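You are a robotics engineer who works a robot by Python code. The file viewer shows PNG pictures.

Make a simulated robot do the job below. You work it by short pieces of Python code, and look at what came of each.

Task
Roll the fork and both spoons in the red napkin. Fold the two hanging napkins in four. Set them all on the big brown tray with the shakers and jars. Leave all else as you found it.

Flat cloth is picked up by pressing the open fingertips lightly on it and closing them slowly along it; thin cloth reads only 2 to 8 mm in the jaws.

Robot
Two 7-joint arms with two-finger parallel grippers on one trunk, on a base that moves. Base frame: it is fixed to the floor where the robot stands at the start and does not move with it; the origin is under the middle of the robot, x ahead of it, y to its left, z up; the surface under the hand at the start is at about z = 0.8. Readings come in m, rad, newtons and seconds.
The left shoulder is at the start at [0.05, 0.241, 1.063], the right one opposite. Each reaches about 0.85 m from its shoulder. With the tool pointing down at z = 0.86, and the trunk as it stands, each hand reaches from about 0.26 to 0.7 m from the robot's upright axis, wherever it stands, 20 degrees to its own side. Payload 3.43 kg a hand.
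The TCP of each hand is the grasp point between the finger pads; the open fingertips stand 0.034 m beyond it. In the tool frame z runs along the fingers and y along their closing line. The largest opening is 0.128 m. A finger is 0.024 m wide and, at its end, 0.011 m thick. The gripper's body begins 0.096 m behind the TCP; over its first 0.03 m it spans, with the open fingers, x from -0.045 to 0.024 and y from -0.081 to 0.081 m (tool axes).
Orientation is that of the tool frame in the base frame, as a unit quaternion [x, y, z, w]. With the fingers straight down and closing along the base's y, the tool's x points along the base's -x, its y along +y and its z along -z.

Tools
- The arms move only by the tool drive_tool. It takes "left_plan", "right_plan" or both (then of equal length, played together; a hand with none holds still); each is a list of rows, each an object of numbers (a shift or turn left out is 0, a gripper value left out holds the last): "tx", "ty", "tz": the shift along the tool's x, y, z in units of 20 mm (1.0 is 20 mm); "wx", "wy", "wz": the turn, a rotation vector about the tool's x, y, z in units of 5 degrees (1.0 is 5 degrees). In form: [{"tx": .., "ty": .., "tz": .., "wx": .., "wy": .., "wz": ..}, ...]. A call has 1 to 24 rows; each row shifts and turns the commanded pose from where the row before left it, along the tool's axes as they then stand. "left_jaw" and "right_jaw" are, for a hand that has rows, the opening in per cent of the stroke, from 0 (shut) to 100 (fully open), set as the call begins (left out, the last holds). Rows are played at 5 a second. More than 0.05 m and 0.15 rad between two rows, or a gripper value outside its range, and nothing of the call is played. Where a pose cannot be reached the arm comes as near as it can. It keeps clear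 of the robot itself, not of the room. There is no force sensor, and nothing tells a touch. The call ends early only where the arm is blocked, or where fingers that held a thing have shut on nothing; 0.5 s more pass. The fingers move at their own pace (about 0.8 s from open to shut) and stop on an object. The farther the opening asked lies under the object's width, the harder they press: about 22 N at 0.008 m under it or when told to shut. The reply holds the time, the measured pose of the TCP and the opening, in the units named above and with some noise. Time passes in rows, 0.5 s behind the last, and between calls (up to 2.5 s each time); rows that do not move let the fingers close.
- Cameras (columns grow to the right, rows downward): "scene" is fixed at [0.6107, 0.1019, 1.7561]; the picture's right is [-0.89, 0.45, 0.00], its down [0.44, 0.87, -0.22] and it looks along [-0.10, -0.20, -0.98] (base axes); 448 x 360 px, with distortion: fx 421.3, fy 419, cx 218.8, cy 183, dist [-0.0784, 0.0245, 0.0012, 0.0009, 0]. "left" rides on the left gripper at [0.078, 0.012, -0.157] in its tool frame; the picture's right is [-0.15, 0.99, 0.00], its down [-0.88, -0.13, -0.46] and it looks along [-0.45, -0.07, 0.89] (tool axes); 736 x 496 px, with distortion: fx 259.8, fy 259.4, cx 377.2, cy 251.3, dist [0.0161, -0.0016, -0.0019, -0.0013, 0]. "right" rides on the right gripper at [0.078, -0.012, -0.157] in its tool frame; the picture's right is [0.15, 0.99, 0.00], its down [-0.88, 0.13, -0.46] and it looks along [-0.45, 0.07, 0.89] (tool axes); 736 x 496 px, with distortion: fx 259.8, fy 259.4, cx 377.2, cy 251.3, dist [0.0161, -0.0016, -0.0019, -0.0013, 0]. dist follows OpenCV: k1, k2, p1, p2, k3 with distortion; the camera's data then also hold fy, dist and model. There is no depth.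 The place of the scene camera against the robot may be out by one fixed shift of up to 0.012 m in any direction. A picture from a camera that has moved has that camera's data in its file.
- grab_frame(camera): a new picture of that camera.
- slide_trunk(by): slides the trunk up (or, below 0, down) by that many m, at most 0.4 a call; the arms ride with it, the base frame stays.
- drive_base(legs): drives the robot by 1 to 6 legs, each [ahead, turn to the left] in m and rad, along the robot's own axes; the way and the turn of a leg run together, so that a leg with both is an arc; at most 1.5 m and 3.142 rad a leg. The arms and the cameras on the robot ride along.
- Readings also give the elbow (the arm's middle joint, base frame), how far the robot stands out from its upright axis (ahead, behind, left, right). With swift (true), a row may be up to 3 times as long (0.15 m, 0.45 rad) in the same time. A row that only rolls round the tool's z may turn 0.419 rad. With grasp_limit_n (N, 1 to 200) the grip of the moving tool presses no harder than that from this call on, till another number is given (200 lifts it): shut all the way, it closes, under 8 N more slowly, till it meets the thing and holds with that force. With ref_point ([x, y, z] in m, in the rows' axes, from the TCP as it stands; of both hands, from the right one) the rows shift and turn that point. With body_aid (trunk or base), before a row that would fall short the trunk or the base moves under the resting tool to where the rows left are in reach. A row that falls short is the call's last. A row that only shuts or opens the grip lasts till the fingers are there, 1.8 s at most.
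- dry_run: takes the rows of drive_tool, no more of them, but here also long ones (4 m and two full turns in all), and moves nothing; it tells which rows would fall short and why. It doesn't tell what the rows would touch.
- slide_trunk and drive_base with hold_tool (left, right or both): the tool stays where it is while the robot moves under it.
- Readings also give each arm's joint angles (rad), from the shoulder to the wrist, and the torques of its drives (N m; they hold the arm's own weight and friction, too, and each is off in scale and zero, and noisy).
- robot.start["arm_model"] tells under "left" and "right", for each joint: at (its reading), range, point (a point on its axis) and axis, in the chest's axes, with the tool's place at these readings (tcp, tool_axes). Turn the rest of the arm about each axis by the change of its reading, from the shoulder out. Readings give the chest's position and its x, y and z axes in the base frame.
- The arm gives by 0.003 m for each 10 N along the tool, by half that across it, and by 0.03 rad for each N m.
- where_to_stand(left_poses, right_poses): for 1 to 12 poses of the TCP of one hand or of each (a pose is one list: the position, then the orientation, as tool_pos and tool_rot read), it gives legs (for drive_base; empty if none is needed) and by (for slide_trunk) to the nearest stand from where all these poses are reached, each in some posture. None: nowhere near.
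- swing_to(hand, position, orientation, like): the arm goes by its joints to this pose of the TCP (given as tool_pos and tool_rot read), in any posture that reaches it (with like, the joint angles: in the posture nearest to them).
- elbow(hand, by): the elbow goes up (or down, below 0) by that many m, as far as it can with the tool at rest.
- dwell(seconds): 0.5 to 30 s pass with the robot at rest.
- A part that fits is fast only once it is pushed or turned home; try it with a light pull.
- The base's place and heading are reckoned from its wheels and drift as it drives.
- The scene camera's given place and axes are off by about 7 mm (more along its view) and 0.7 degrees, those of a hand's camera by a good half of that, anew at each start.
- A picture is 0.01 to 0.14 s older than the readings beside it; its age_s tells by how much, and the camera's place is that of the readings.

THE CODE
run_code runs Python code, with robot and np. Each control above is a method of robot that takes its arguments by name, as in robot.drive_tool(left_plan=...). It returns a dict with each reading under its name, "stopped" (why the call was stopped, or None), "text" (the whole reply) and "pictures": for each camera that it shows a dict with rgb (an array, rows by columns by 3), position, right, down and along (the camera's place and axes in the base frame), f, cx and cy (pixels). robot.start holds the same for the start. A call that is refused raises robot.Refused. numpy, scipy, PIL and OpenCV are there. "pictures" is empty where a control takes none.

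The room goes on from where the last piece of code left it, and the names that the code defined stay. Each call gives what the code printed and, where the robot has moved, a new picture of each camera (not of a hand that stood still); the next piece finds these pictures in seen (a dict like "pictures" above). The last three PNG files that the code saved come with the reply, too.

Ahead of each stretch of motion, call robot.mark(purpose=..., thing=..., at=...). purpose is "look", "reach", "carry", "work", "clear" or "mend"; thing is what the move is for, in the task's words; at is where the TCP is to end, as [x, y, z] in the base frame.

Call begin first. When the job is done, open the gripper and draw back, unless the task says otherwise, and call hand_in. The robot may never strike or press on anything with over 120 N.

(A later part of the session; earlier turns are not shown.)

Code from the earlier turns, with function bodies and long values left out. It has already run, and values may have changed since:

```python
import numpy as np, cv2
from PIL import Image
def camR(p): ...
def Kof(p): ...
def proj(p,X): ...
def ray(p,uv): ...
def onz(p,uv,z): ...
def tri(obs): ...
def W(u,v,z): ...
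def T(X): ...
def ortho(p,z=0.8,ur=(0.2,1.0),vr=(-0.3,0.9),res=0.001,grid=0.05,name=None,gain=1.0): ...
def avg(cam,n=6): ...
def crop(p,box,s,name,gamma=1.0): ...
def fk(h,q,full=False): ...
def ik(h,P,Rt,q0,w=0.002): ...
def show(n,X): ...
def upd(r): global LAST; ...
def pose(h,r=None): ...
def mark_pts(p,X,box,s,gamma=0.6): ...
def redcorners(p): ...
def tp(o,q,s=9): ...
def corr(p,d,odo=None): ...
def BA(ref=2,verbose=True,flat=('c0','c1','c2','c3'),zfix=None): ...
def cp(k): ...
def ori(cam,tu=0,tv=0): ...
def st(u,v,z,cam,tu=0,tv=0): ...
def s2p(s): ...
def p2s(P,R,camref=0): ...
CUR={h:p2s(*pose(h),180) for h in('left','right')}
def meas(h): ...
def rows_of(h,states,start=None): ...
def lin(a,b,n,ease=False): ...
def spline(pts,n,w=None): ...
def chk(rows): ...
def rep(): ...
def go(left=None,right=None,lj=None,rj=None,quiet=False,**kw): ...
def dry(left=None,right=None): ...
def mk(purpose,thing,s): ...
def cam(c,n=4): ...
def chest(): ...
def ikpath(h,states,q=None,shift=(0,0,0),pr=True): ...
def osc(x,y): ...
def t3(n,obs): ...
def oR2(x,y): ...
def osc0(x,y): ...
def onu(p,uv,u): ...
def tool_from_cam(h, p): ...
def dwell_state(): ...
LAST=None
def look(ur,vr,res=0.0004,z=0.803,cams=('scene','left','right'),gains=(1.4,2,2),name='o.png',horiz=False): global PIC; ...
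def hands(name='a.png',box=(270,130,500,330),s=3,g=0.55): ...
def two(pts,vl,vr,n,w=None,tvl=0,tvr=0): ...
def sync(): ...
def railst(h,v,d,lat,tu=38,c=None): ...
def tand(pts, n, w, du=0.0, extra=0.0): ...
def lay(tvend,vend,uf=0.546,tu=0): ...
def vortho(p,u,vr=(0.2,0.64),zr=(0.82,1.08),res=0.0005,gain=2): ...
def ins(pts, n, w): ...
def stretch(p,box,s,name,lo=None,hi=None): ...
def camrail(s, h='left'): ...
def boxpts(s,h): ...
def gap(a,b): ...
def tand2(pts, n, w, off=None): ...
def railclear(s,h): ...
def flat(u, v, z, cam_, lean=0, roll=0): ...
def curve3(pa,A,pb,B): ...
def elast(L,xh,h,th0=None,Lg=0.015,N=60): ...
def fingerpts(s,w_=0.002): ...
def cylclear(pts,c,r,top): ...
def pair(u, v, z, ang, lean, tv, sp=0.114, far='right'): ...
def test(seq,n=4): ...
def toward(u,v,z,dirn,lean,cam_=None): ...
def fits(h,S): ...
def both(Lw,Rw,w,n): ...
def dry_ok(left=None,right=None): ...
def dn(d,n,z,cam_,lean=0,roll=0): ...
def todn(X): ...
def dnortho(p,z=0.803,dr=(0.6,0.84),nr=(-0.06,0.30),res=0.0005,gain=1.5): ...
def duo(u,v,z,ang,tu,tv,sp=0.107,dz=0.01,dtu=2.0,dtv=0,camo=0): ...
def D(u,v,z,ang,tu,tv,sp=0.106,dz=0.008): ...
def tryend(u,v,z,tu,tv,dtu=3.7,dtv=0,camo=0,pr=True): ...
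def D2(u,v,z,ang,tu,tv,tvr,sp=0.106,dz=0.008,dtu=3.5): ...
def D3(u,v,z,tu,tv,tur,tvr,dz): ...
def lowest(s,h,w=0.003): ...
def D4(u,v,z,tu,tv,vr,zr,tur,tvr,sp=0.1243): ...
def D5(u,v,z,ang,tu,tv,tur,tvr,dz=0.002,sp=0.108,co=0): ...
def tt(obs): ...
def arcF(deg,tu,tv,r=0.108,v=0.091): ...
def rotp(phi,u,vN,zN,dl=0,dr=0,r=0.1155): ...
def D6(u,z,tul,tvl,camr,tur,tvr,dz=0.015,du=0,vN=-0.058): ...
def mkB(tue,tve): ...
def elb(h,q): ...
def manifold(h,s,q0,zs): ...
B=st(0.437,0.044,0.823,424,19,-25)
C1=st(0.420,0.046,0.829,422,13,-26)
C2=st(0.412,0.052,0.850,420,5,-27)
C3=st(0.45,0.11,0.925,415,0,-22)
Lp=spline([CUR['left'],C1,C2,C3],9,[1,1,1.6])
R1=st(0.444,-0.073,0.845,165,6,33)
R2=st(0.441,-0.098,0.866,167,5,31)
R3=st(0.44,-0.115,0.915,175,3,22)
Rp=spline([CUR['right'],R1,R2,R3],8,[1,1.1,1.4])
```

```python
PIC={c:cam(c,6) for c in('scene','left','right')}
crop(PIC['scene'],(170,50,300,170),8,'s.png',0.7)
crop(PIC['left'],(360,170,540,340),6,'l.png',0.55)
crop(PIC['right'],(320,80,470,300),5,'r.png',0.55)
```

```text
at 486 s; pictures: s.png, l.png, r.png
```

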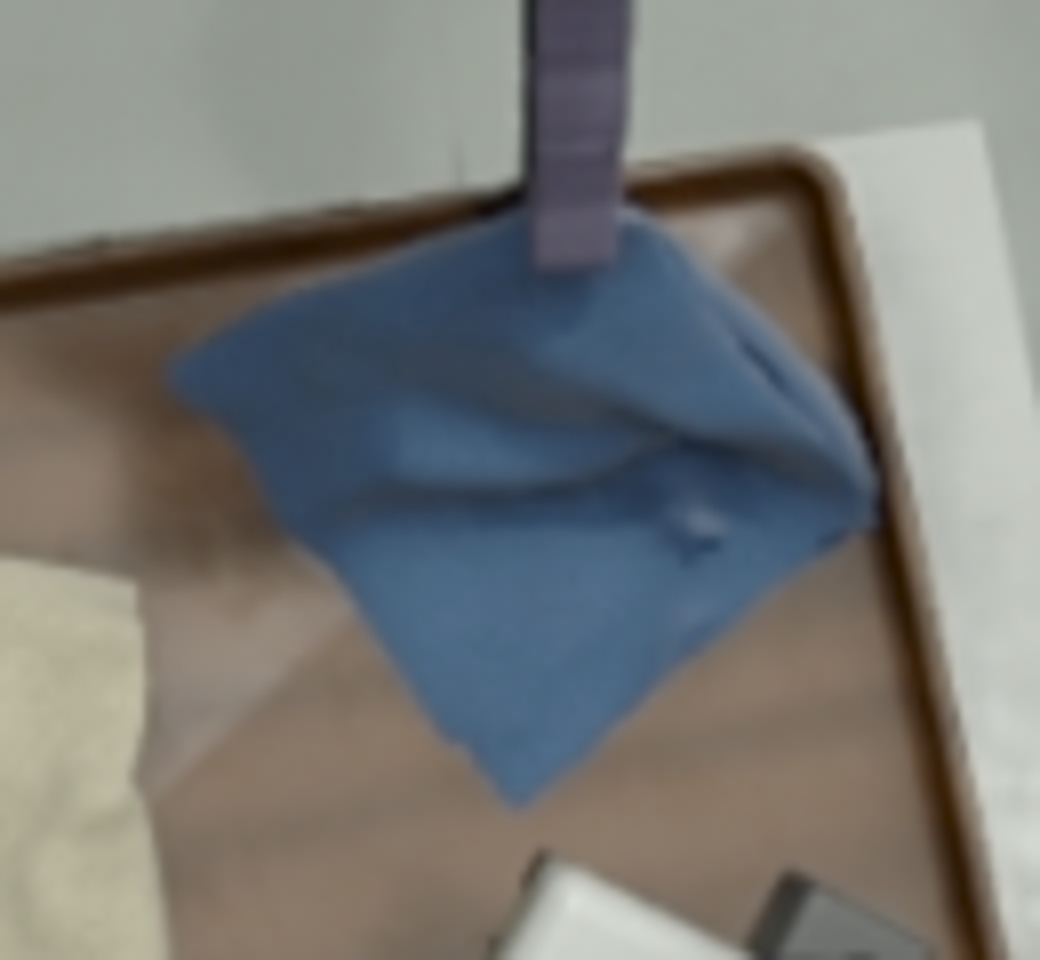

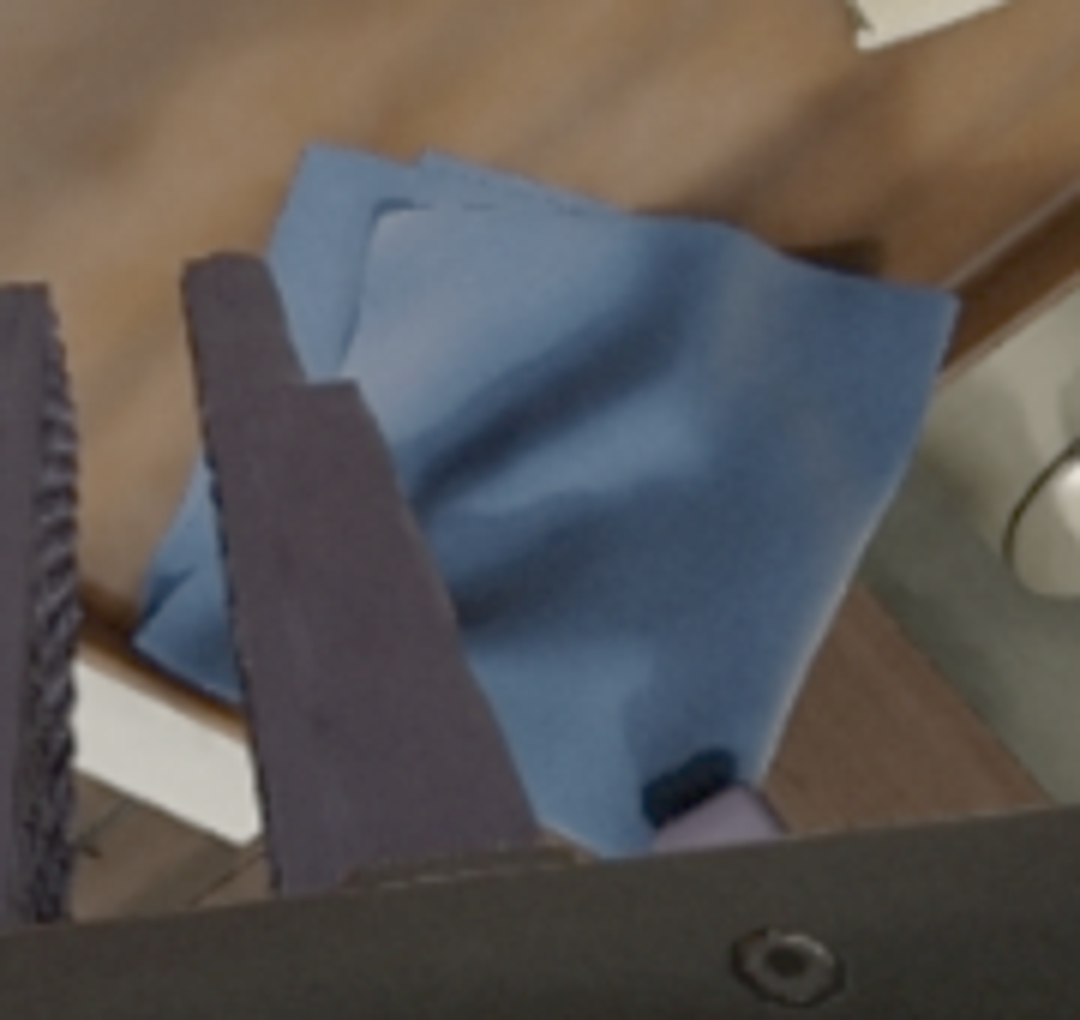

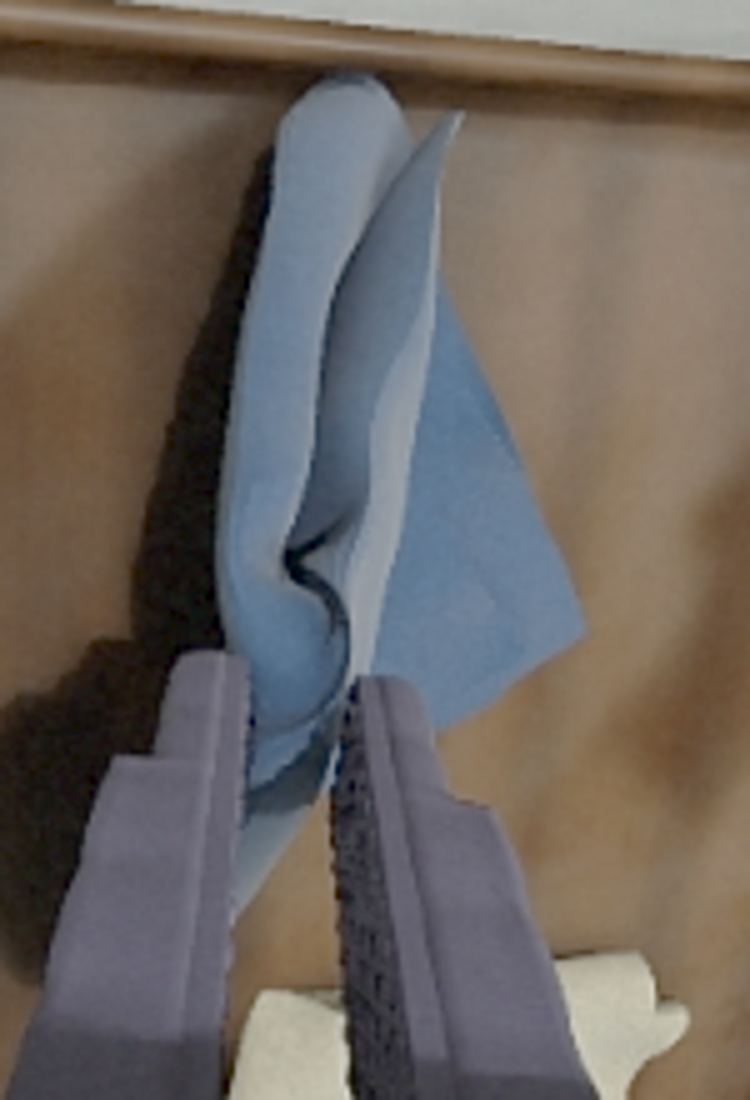

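```python
S,Lc,Rc_=PIC['scene'],PIC['left'],PIC['right']
print('free',tt([(S,(235,151)),(Lc,(411.7,194.2)),(Rc_,(437,205.6))]))
print('far side',tt([(S,(190.6,96.9)),(Lc,(519.7,219.7))]))
print('near side',tt([(S,(279,115.2)),(Lc,(382.5,275.8)),(Rc_,(412.4,102.4))]))
for px in((423,204.7),(431.3,195),(411.7,194.2),(465,205),(480,207)):
    print(px,T(onz(Lc,px,0.81)).round(3) if True else 0)
Image.fromarray(np.hstack([ortho(PIC[c],z=0.81,ur=(0.36,0.56),vr=(-0.12,0.06),res=0.0003,grid=0.02,gain=g) for c,g in(('scene',1.6),('left',2.2),('right',1.6))])).save('o.png')
```

```text
free (array([0.4704, 0.0212, 0.8059]), [0.0008, 0.0003, 0.0008])
far side (array([ 0.5564, -0.1171,  0.8408]), [0.0001, 0.0001])
near side (array([ 0.3538, -0.0471,  0.8224]), [0.0012, 0.0009, 0.0008])
(423, 204.7) [ 0.472 -0.001  0.81 ]
(431.3, 195) [0.488 0.002 0.81 ]
(411.7, 194.2) [0.471 0.025 0.81 ]
(465, 205) [ 0.513 -0.054  0.81 ]
(480, 207) [ 0.527 -0.077  0.81 ]
at 486 s; pictures: o.png
```

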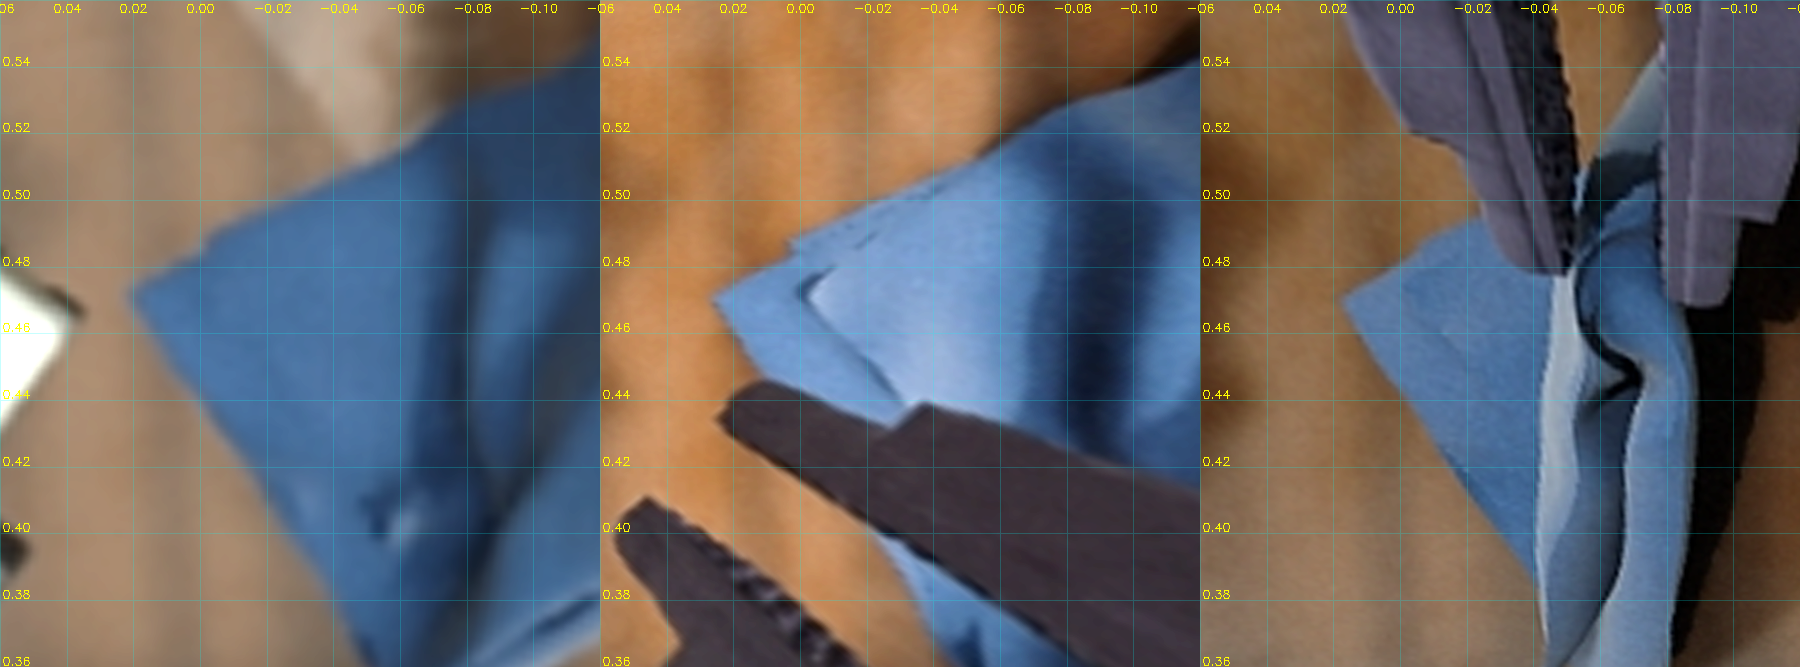

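```python
def press_state(cu,cv,zc,cam_,lean):
    a=np.radians(cam_);l=np.radians(lean)
    return toward(cu-0.012*np.cos(l)*np.cos(a),cv-0.012*np.cos(l)*np.sin(a),zc+0.012*np.sin(l),cam_+180,lean,cam_)
for lean in(25,30,35):
    P1=press_state(0.472,-0.037,0.809,431,lean);P0=P1+[0.003,0.01,0.03,0,0,0]
    P2=press_state(0.543,0.033,0.809,405,lean)
    pth=spline([CUR['left'],P0,P1],10)+lin(P1,P2,8)
    print(lean,P1.round(3),lowest(P1,'left',0.022));dry_ok(left=pth)
    q=ikpath('left',pth[:10],pr=False);print(q.round(2),elb('left',q))
    print('gap',min(gap(s,CUR['right']) for s in pth[:10]))
RE=toward(0.439,-0.072,0.833,50,35,147)
Rp=lin(CUR['right'],RE,8);dry_ok(right=Rp);print([round(gap(a,b),3) for a,b in zip(pth[10:],Rp)],lowest(RE,'right',0.04))
```

```text
25 [  0.468  -0.047   0.814 431.     -8.139 -23.638] (np.float64(0.8088523301195127), np.float64(0.8089126705339486))
left hand would fall short: row 9, 10 (row 9: the arm would meet the robot's body; short by 0.008 m and 0.0 rad; no clear posture reaches the last pose from here; it does with the base 0.1 m ahead and 0.0 to the left; it does with the tool turned by [-0.052, -0.244, 0.07] rad about the base axes; with body_aid the robot looks for a place from which the rows are in reach)
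[ 1.29 -0.37 -1.25  1.13 -1.79  1.44  2.65] [0.42764767 0.34399896 0.99139812]
gap 0.0575682587597663
30 [  0.469  -0.047   0.815 431.     -9.767 -28.366] (np.float64(0.8087460103292379), np.float64(0.8088495725907879))
left hand would fall short: row 18 (row 18: the arm would meet the robot's body; short by 0.013 m and 0.052 rad; no clear posture reaches the last pose from here; it does with the base 0.1 m ahead and 0.0 to the left; it does with the tool turned by [-0.052, -0.244, 0.087] rad about the base axes; with body_aid the robot looks for a place from which the rows are in reach)
[ 1.23 -0.31 -1.21  1.2  -1.8   1.4   2.65] [0.42944965 0.36130359 0.97312966]
gap 0.06873018571611927
35 [  0.469  -0.046   0.816 431.    -11.395 -33.093] (np.float64(0.8085988857825246), np.float64(0.8087620230949906))
every row is in reach
[ 1.17 -0.26 -1.19  1.27 -1.81  1.35  2.65] [0.42902159 0.37781385 0.95565065]
gap 0.07978384656878452
every row is in reach
[np.float64(0.088), np.float64(0.09), np.float64(0.094), np.float64(0.092), np.float64(0.092), np.float64(0.095), np.float64(0.099), np.float64(0.105)] (np.float64(0.8123460810072545), np.float64(0.8145776901685465))
at 486 s; pictures: scene
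```

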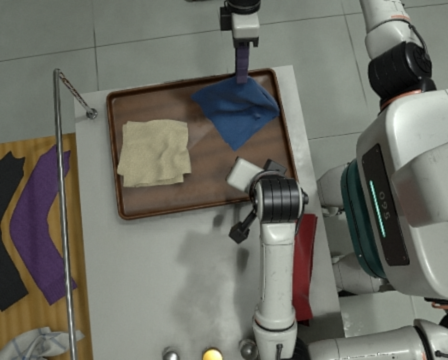

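```python
lean=36
P1=press_state(0.472,-0.037,0.809,431,lean);Pa=P1+[0.004,0.022,0.045,0,0,0];Pb=P1+[0,0.001,0.010,0,0,0]
Lp=spline([CUR['left'],Pa,Pb],9,[2.2,1])
if dry_ok(left=Lp):
    mk('mend','blue napkin',P1)
    go(left=Lp,lj=22)
    print(T(np.array(LAST['left_elbow'])))
    hands('a.png',box=(270,130,500,330),s=3)
```

```text
every row is in reach
left at [ 0.468  -0.0469  0.8271] [430.8 -11.9 -33.8] err mm [-0.9 -1.7  1. ] [-0.2 -0.1  0.2] w 0.0216 q [1.192, -0.251, -1.178, 1.278, -1.785, 1.351, 2.656]
right at [ 0.4413 -0.1148  0.9146] [174.8   3.2  22.2] err mm [ 1.3  0.2 -0.4] [-0.2  0.2  0.2] w 0.0149 q [2.154, 1.656, -1.768, 2.068, -1.101, 1.695, -2.513]
[0.43116598 0.37925836 0.96      ]
at 488 s; pictures: scene, left, a.png
```

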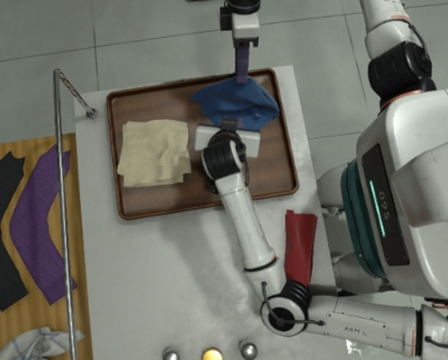

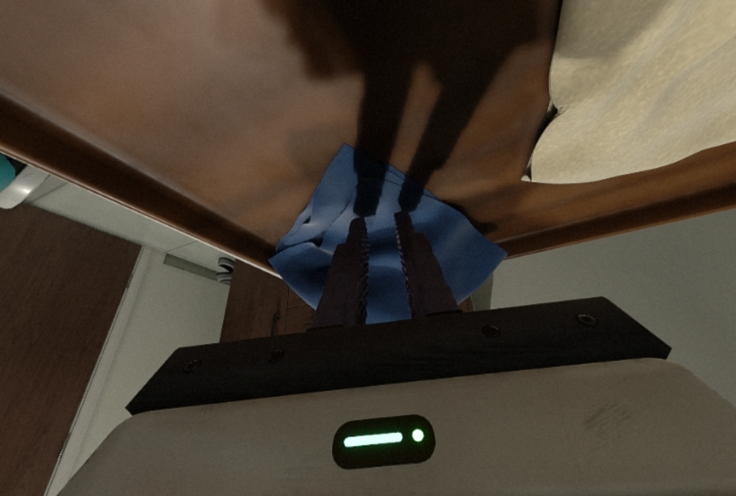

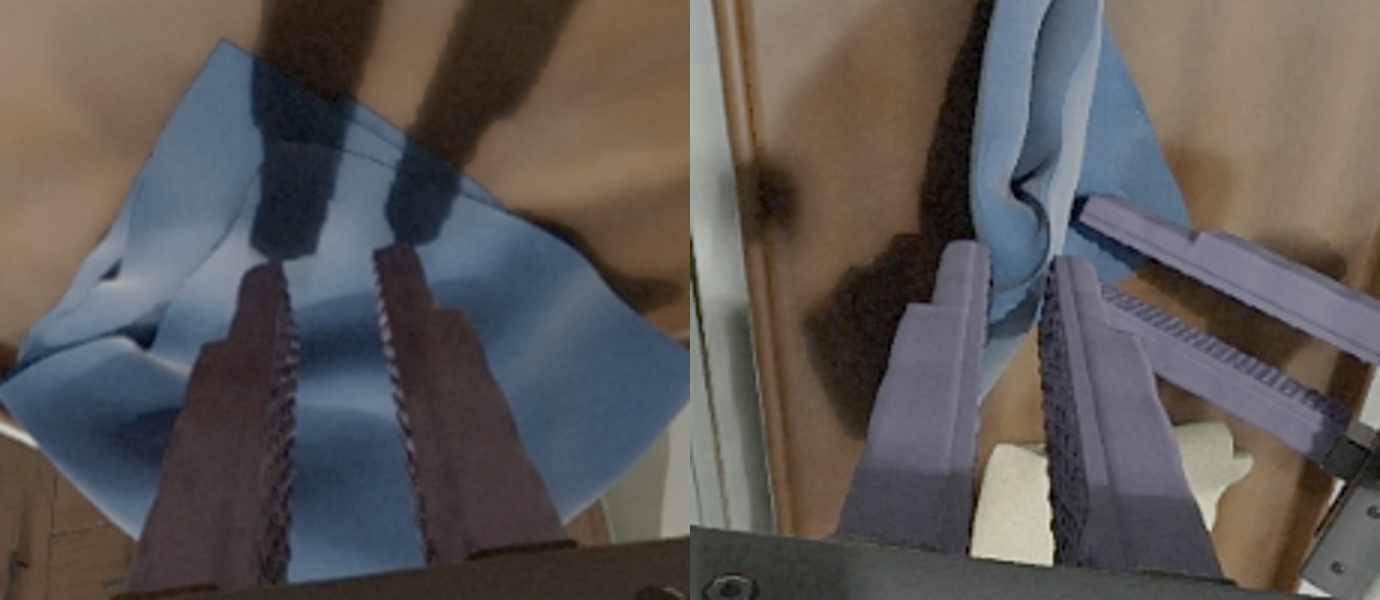

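```python
P1=press_state(0.472,-0.037,0.8065,431,lean)
go(left=lin(CUR['left'],P1,3))
print(LAST['left_joint torques'])
hands('a.png',box=(270,130,500,330),s=3)
```

```text
left at [ 0.468  -0.0469  0.8161] [430.8 -11.8 -33.9] err mm [-0.8 -0.8  2.5] [-0.2 -0.   0.1] w 0.0216 q [1.171, -0.246, -1.192, 1.276, -1.796, 1.332, 2.644]
right at [ 0.4412 -0.1147  0.9147] [174.8   3.2  22.2] err mm [ 1.2  0.3 -0.3] [-0.2  0.2  0.2] w 0.0149 q [2.154, 1.658, -1.768, 2.068, -1.101, 1.695, -2.515]
[7.02, -3.88, 5.38, -0.29, 0.15, -0.12, 0.05]
at 489 s; pictures: scene, left, a.png
```

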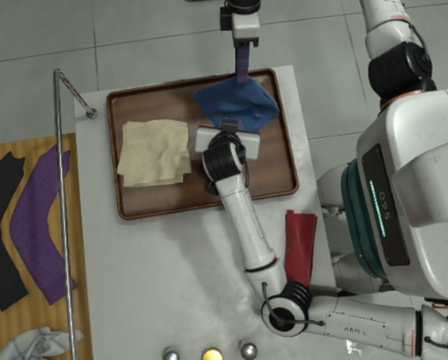

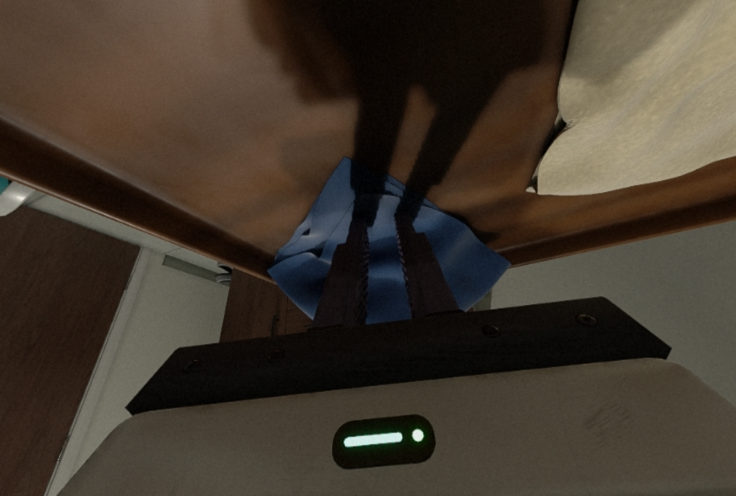

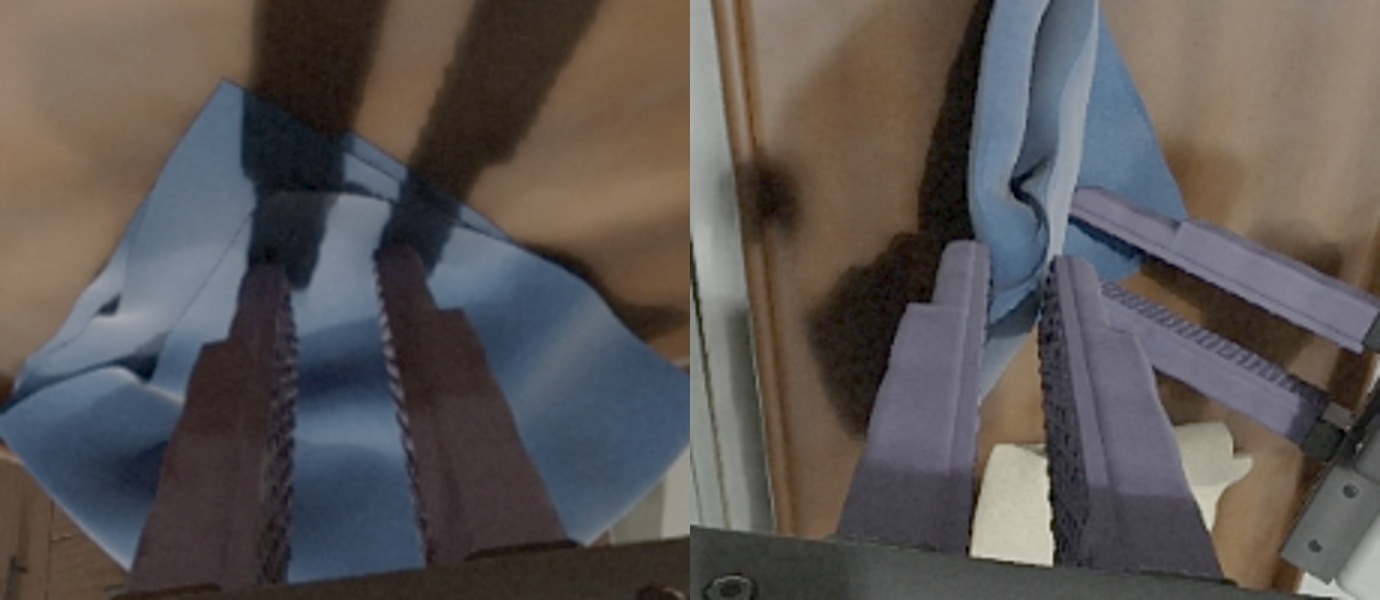

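```python
P2=press_state(0.542,0.032,0.8062,405,lean)
Lall=lin(CUR['left'],P2,15)
RE=toward(0.440,-0.071,0.833,50,35,147)
Rall=lin(CUR['right'],RE,15)
for i in range(0,15,2):
    print(i,np.linalg.norm(Lall[i][:3]-Rall[i][:3]).round(3),end='; ')
print(np.linalg.norm(CUR['left'][:3]-CUR['right'][:3]).round(3))
if dry_ok(left=Lall,right=Rall):
    mk('mend','blue napkin',P2)
    go(left=Lall[:6],right=Rall[:6])
    print(T(np.array(LAST['left_elbow'])))
    hands('a.png',box=(250,110,540,340),s=3)
```

```text
0 0.124; 2 0.121; 4 0.119; 6 0.119; 8 0.121; 10 0.125; 12 0.13; 14 0.137; 0.126
every row is in reach
left at [ 0.494  -0.0191  0.8161] [420.2 -17.3 -31. ] err mm [-1.4 -1.5  2.6] [-0.4 -0.1 -0.4] w 0.0216 q [1.215, -0.243, -1.145, 1.112, -1.67, 1.426, 2.337]
right at [ 0.441  -0.0973  0.8818] [163.8  10.5  24. ] err mm [ 1.   0.1 -0.4] [-0.  -0.3  0.1] w 0.0149 q [2.1, 1.789, -1.799, 2.22, -1.196, 1.511, -2.377]
[0.43431359 0.38243523 0.967     ]
at 491 s; pictures: scene, right, left, a.png
```

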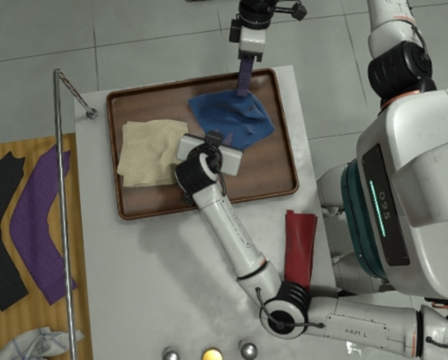

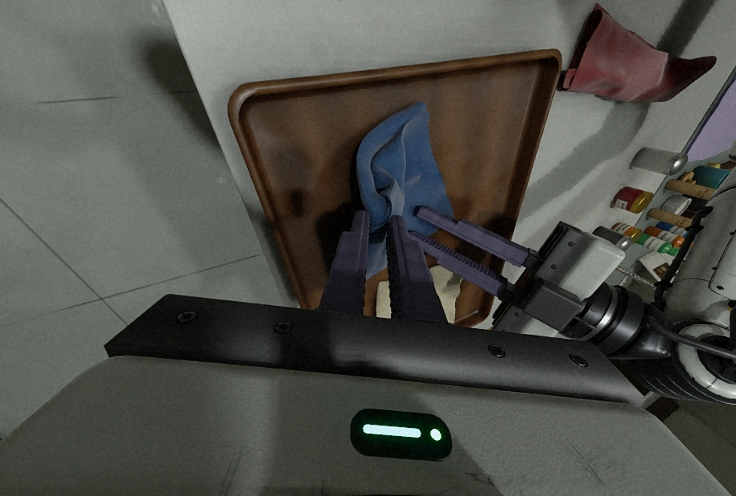

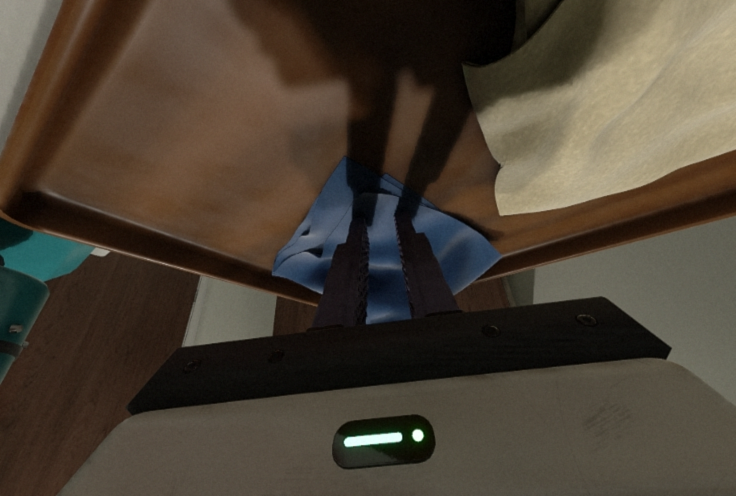

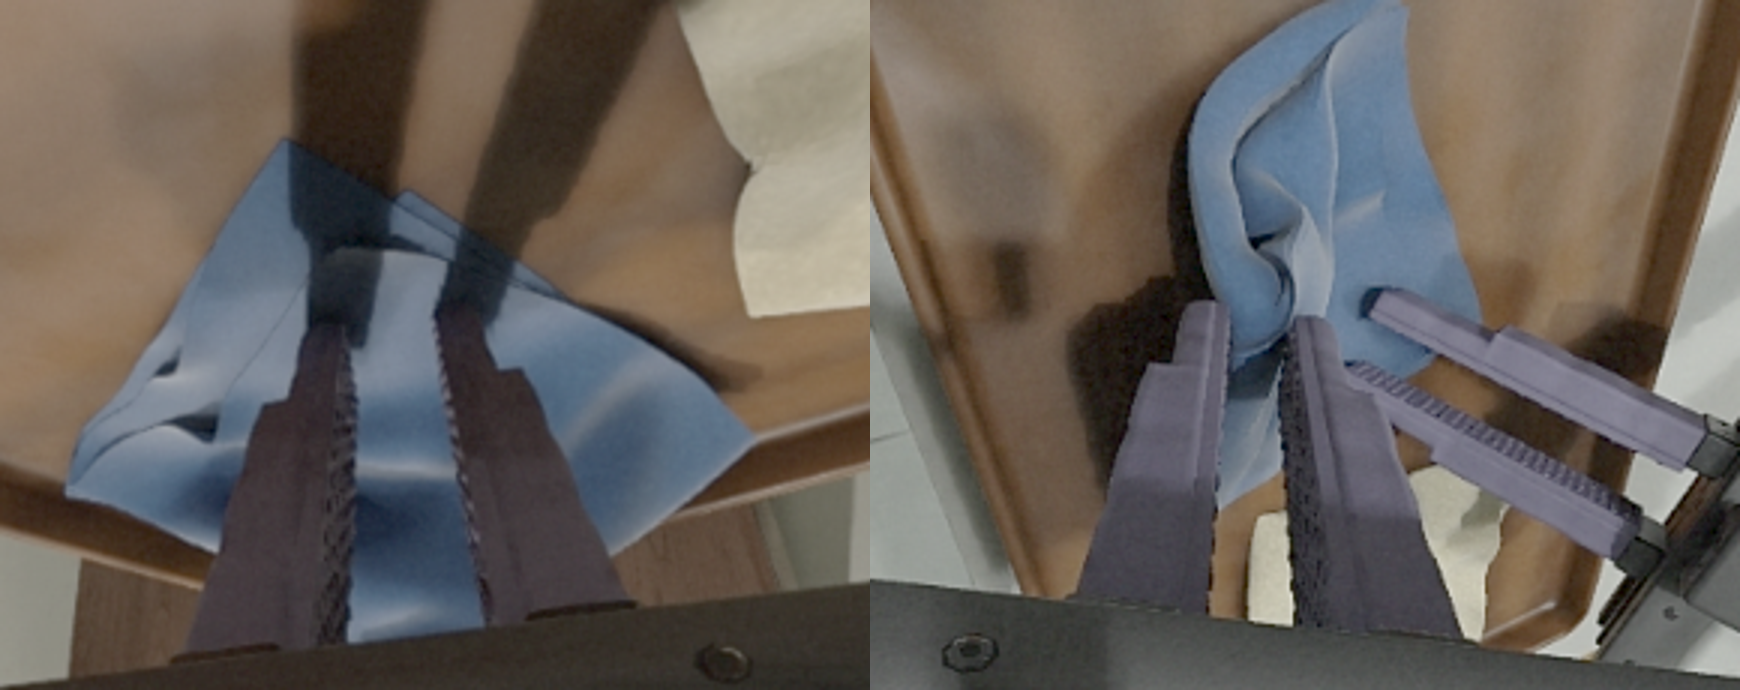

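```python
RE=toward(0.436,-0.075,0.833,50,35,147)
Rm=(CUR['right']+RE)/2+[-0.003,-0.004,0.002,0,0,0]
Rp=spline([CUR['right'],Rm,RE],9,[1,1])
if dry_ok(left=Lall[6:],right=Rp):
    go(left=Lall[6:],right=Rp)
    print(T(np.array(LAST['left_elbow'])))
    hands('a.png',box=(250,110,540,340),s=3)
    look((0.33,0.62),(-0.17,0.17),res=0.0006,z=0.808,horiz=True,name='o2.png')
```

```text
every row is in reach
left at [0.5333 0.0233 0.8166] [404.8 -25.5 -25.8] err mm [-1.8 -1.8  3.3] [-0.2 -0.1 -0.4] w 0.0216 q [1.429, -0.281, -1.363, 0.698, -1.237, 1.497, 1.81]
right at [ 0.4365 -0.0743  0.8332] [147.   22.5  26.9] err mm [0.5 0.7 0.2] [-0.   0.   0.1] w 0.015 q [2.08, 2.035, -1.972, 2.412, -1.389, 1.241, -2.241]
[0.44385884 0.36983014 1.026     ]
at 494 s; pictures: scene, right, left, a.png, o2.png
```

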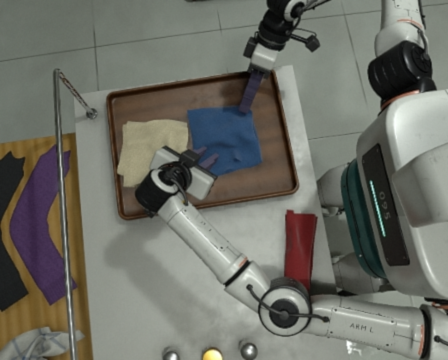

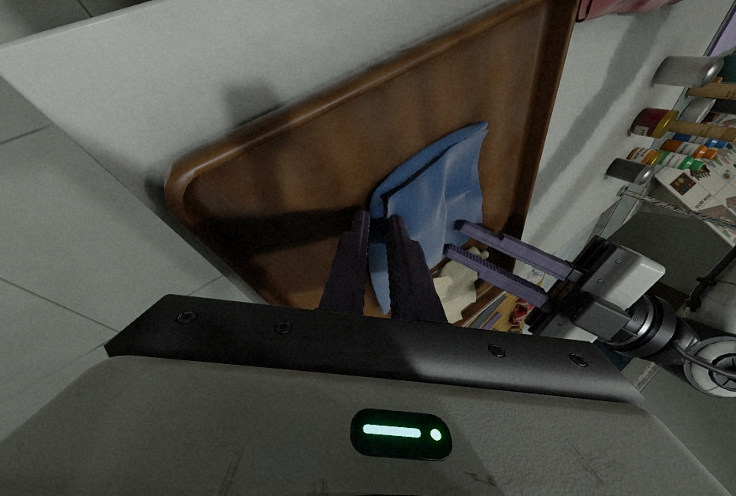

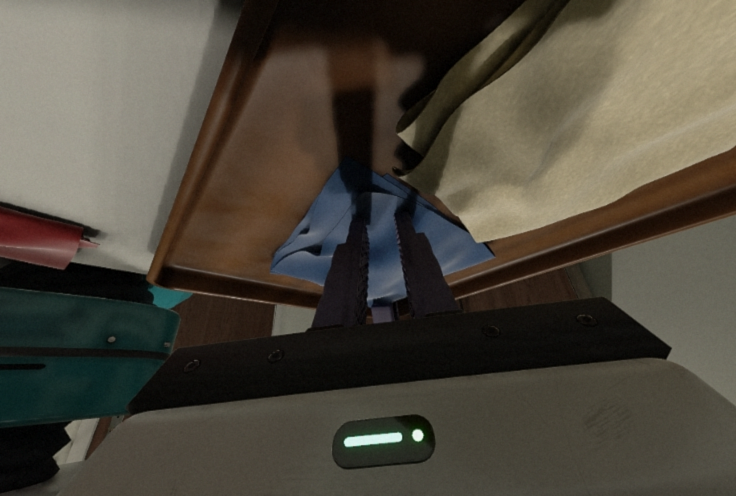

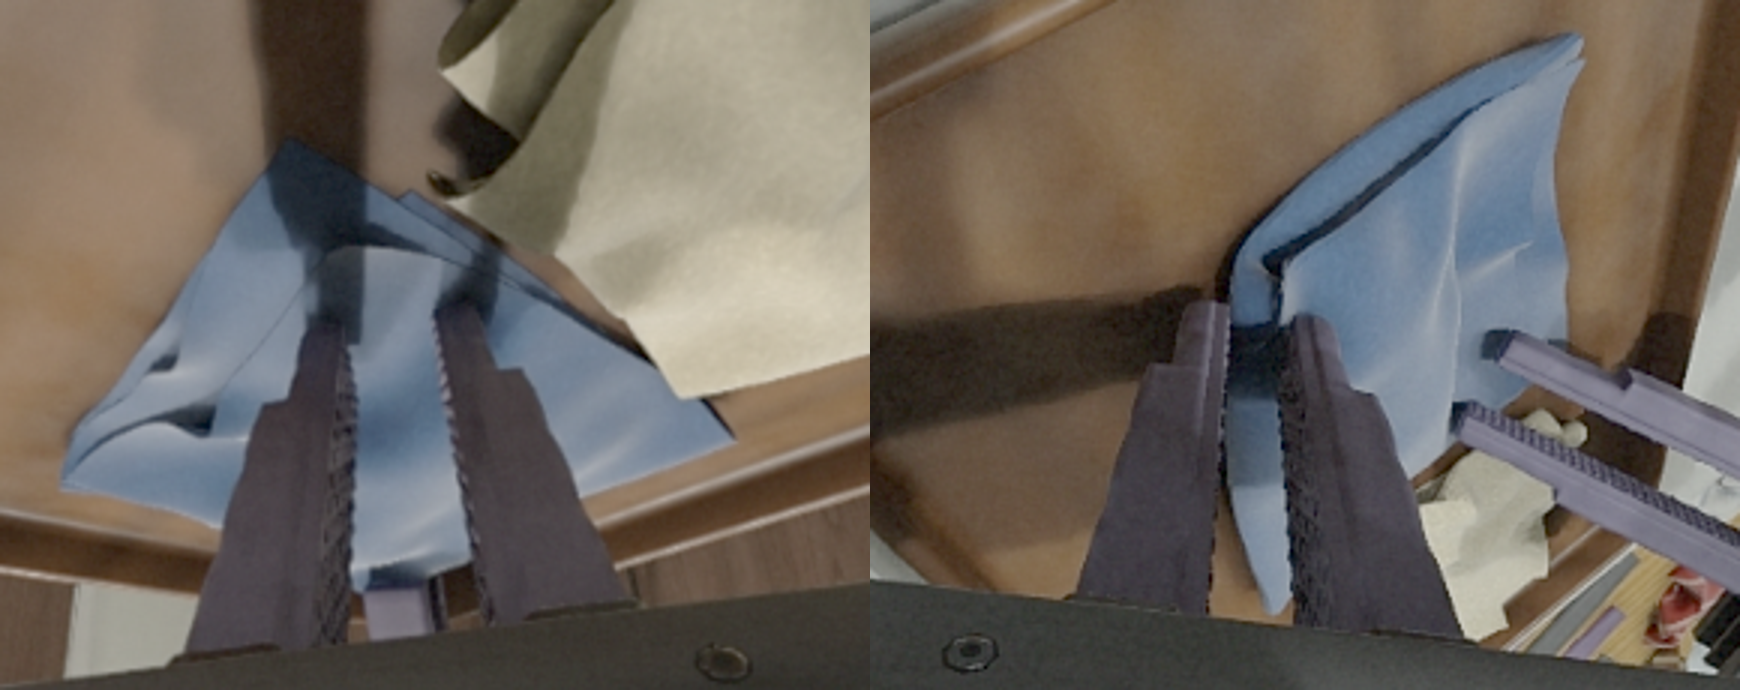

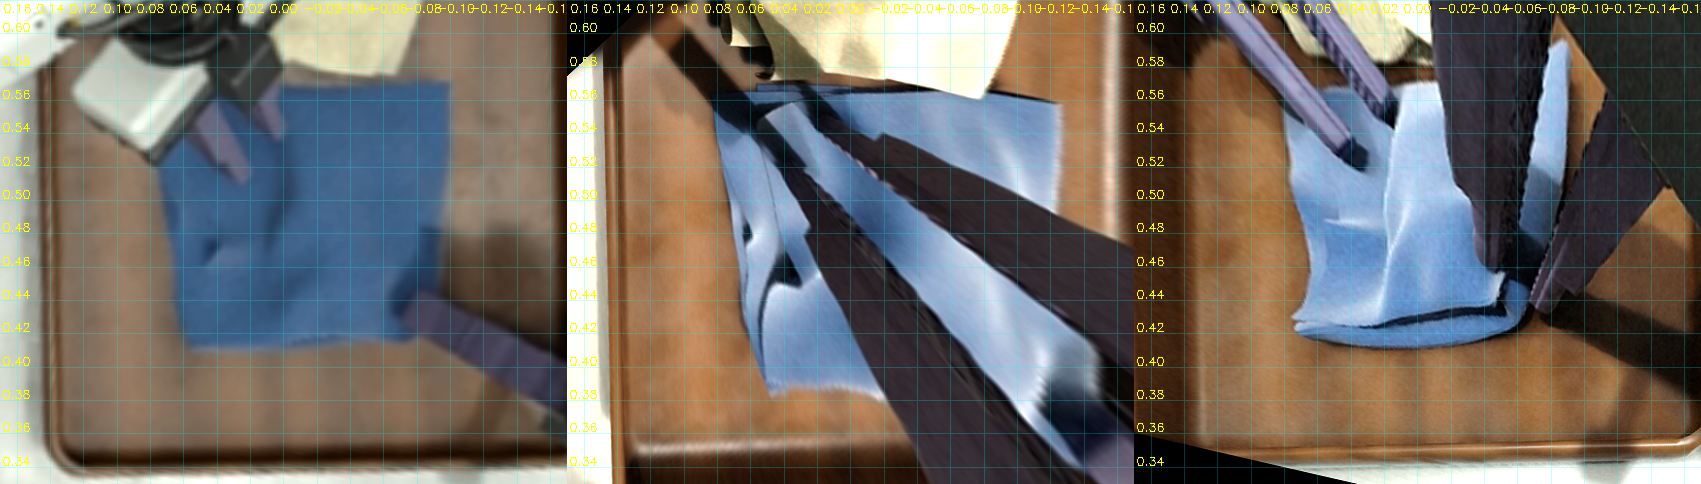

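```python
R1=toward(0.427,-0.086,0.846,50,32,148);R2=toward(0.425,-0.105,0.875,55,22,155);R3=toward(0.44,-0.115,0.925,70,15,170)
Rp=spline([CUR['right'],R1,R2,R3],8,[1,1.1,1.4])
if dry_ok(right=Rp):
    mk('clear','blue napkin',R3)
    go(right=[CUR['right']]*2,rj=38,quiet=True)
    go(right=Rp)
    hands('a.png',box=(250,110,540,340),s=3)
```

```text
every row is in reach
left at [0.5335 0.0234 0.8166] [404.9 -25.4 -25.8] err mm [-1.7 -1.8  3.3] [-0.1  0.  -0.3] w 0.0216 q [1.429, -0.283, -1.363, 0.698, -1.237, 1.497, 1.81]
right at [ 0.4404 -0.1147  0.9252] [170.2   5.2  14.1] err mm [0.4 0.3 0.2] [0.2 0.  0. ] w 0.038 q [2.121, 1.602, -1.66, 2.147, -1.169, 1.745, -2.316]
at 497 s; pictures: scene, right, a.png
```

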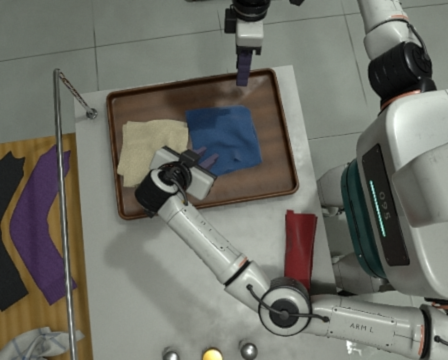

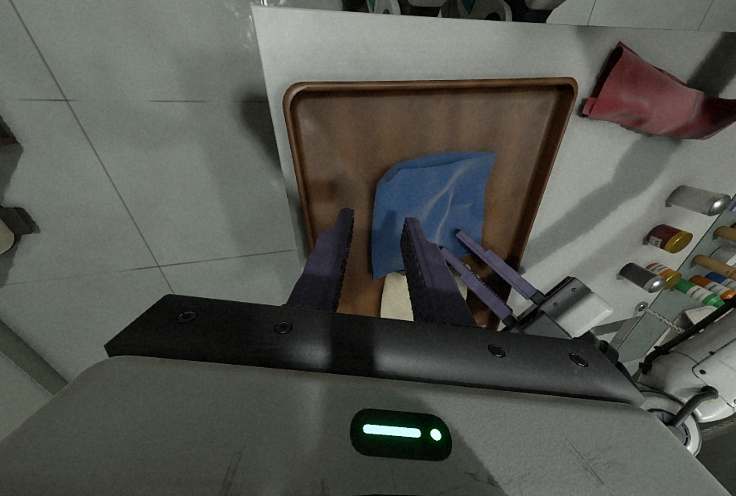

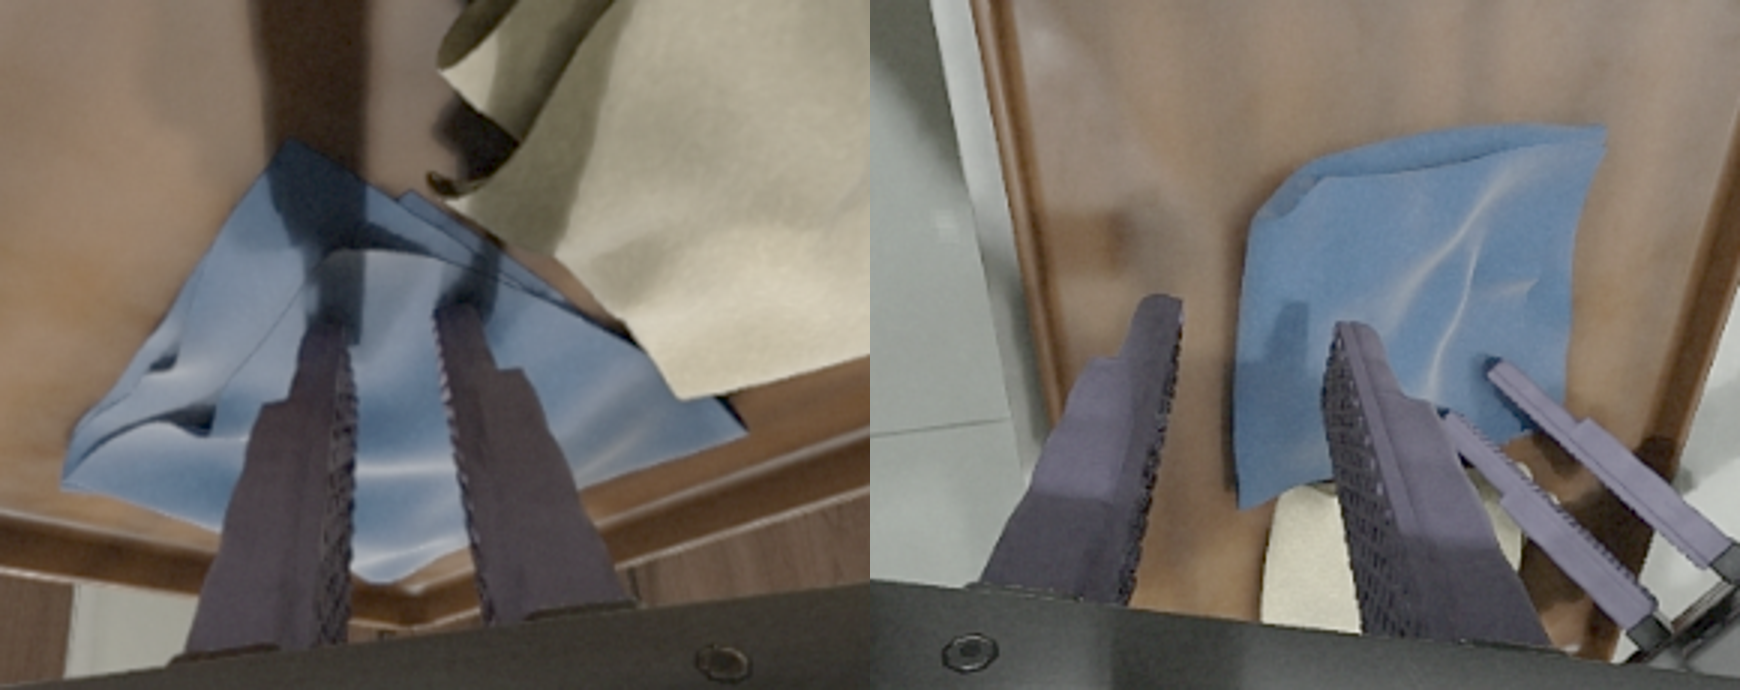

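```python
def dry_txt(h,states):
    return robot.dry_run(**{h+'_plan':rows_of(h,states)})['text']
up=CUR['left']+[0.005,0.02,0.08,0,5,0]
import time
for lean in(15,20,25):
  for dirn in(-90,-70,-50):
    res=[]
    for u in(0.704,0.635,0.566,0.497):
        mid=toward(0.60,0.33,0.93,dirn,lean,dirn+360)
        a=toward(u,0.10,0.88,dirn,lean,dirn+360);b=toward(u,0.10,0.82,dirn,lean,dirn+360)
        t=dry_txt('left',[up,(up+mid)/2,mid,(mid+a)/2,a,b])
        res.append('ok' if t.startswith('every') else t[t.find('row'):][:60])
    print(lean,dirn,res)
```

```text
15 -90 ["row 5, 6 (row 5: the arm would meet the robot's body; short ", 'ok', 'ok', 'ok']
15 -70 ["row 5, 6 (row 5: the arm would meet the robot's body; short ", 'ok', 'ok', 'ok']
15 -50 ["row 5, 6 (row 5: the arm would meet the robot's body; short ", 'ok', 'ok', 'ok']
20 -90 ["row 5, 6 (row 5: the arm would meet the robot's body; short ", 'ok', 'ok', 'ok']
20 -70 ['ok', 'ok', 'ok', 'ok']
20 -50 ['ok', 'ok', 'ok', 'ok']
25 -90 ["row 5 (row 5: the arm would meet the robot's body; short by ", 'ok', 'ok', 'ok']
25 -70 ['ok', 'ok', 'ok', 'ok']
25 -50 ['ok', 'ok', 'ok', 'ok']
at 497 s; pictures: scene
```

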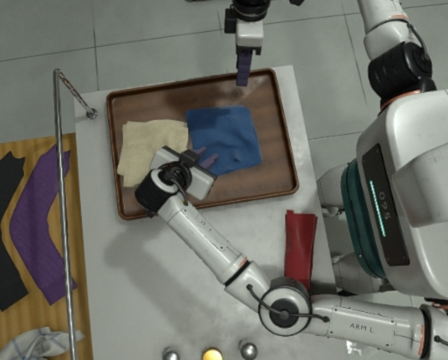

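```python
def grasp_state(c,ztip,dirn,lean=22,past=0.006):
    a=np.radians(dirn);return toward(c[0]+past*np.cos(a),c[1]+past*np.sin(a),ztip,dirn,lean,dirn+360)
G=grasp_state((0.668,0.460),0.826,-88)
H=G+[0,0.012,0.075,0,0,0]
s0=CUR['left'];s1=s0+[0.001,0.004,0.022,0,1,0]
s2=st(0.545,0.10,0.90,385,-17,-27);s3=st(0.61,0.30,0.935,320,-3,-24)
Lp,_=both([s1,s2,s3,H],None,[1,1.6,2.6,2.8],18)
print(len(Lp),min(railclear(s,'left') for s in Lp),min(camrail(s) for s in Lp))
if dry_ok(left=Lp):
    mk('clear','blue napkin',s1)
    go(left=Lp[:3],quiet=True)
    mk('reach','pepper shaker',G)
    go(left=Lp[3:],lj=62)
    print(T(np.array(LAST['left_elbow'])))
    PIC={c:cam(c,6) for c in('scene','left','right')}
    crop(PIC['left'],(250,90,540,340),4,'l.png',0.55)
    crop(PIC['scene'],(90,50,330,360),4,'s.png',0.7)
```

```text
30 0.05107382694610906 0.09730976484142502
every row is in reach
left at [0.6685 0.4644 0.9022] [272.1   1.  -22.1] err mm [ 0.3 -1.7  1.2] [ 0.1  0.2 -0.1] w 0.0616 q [1.485, 0.691, -1.093, 1.175, -1.454, 1.749, -1.045]
right at [ 0.4415 -0.1148  0.9252] [170.2   5.2  14.1] err mm [1.5 0.2 0.2] [0.2 0.  0. ] w 0.038 q [2.121, 1.602, -1.66, 2.147, -1.171, 1.744, -2.314]
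[0.39636179 0.6567483  1.051     ]
at 504 s; pictures: scene, left, l.png, s.png
```

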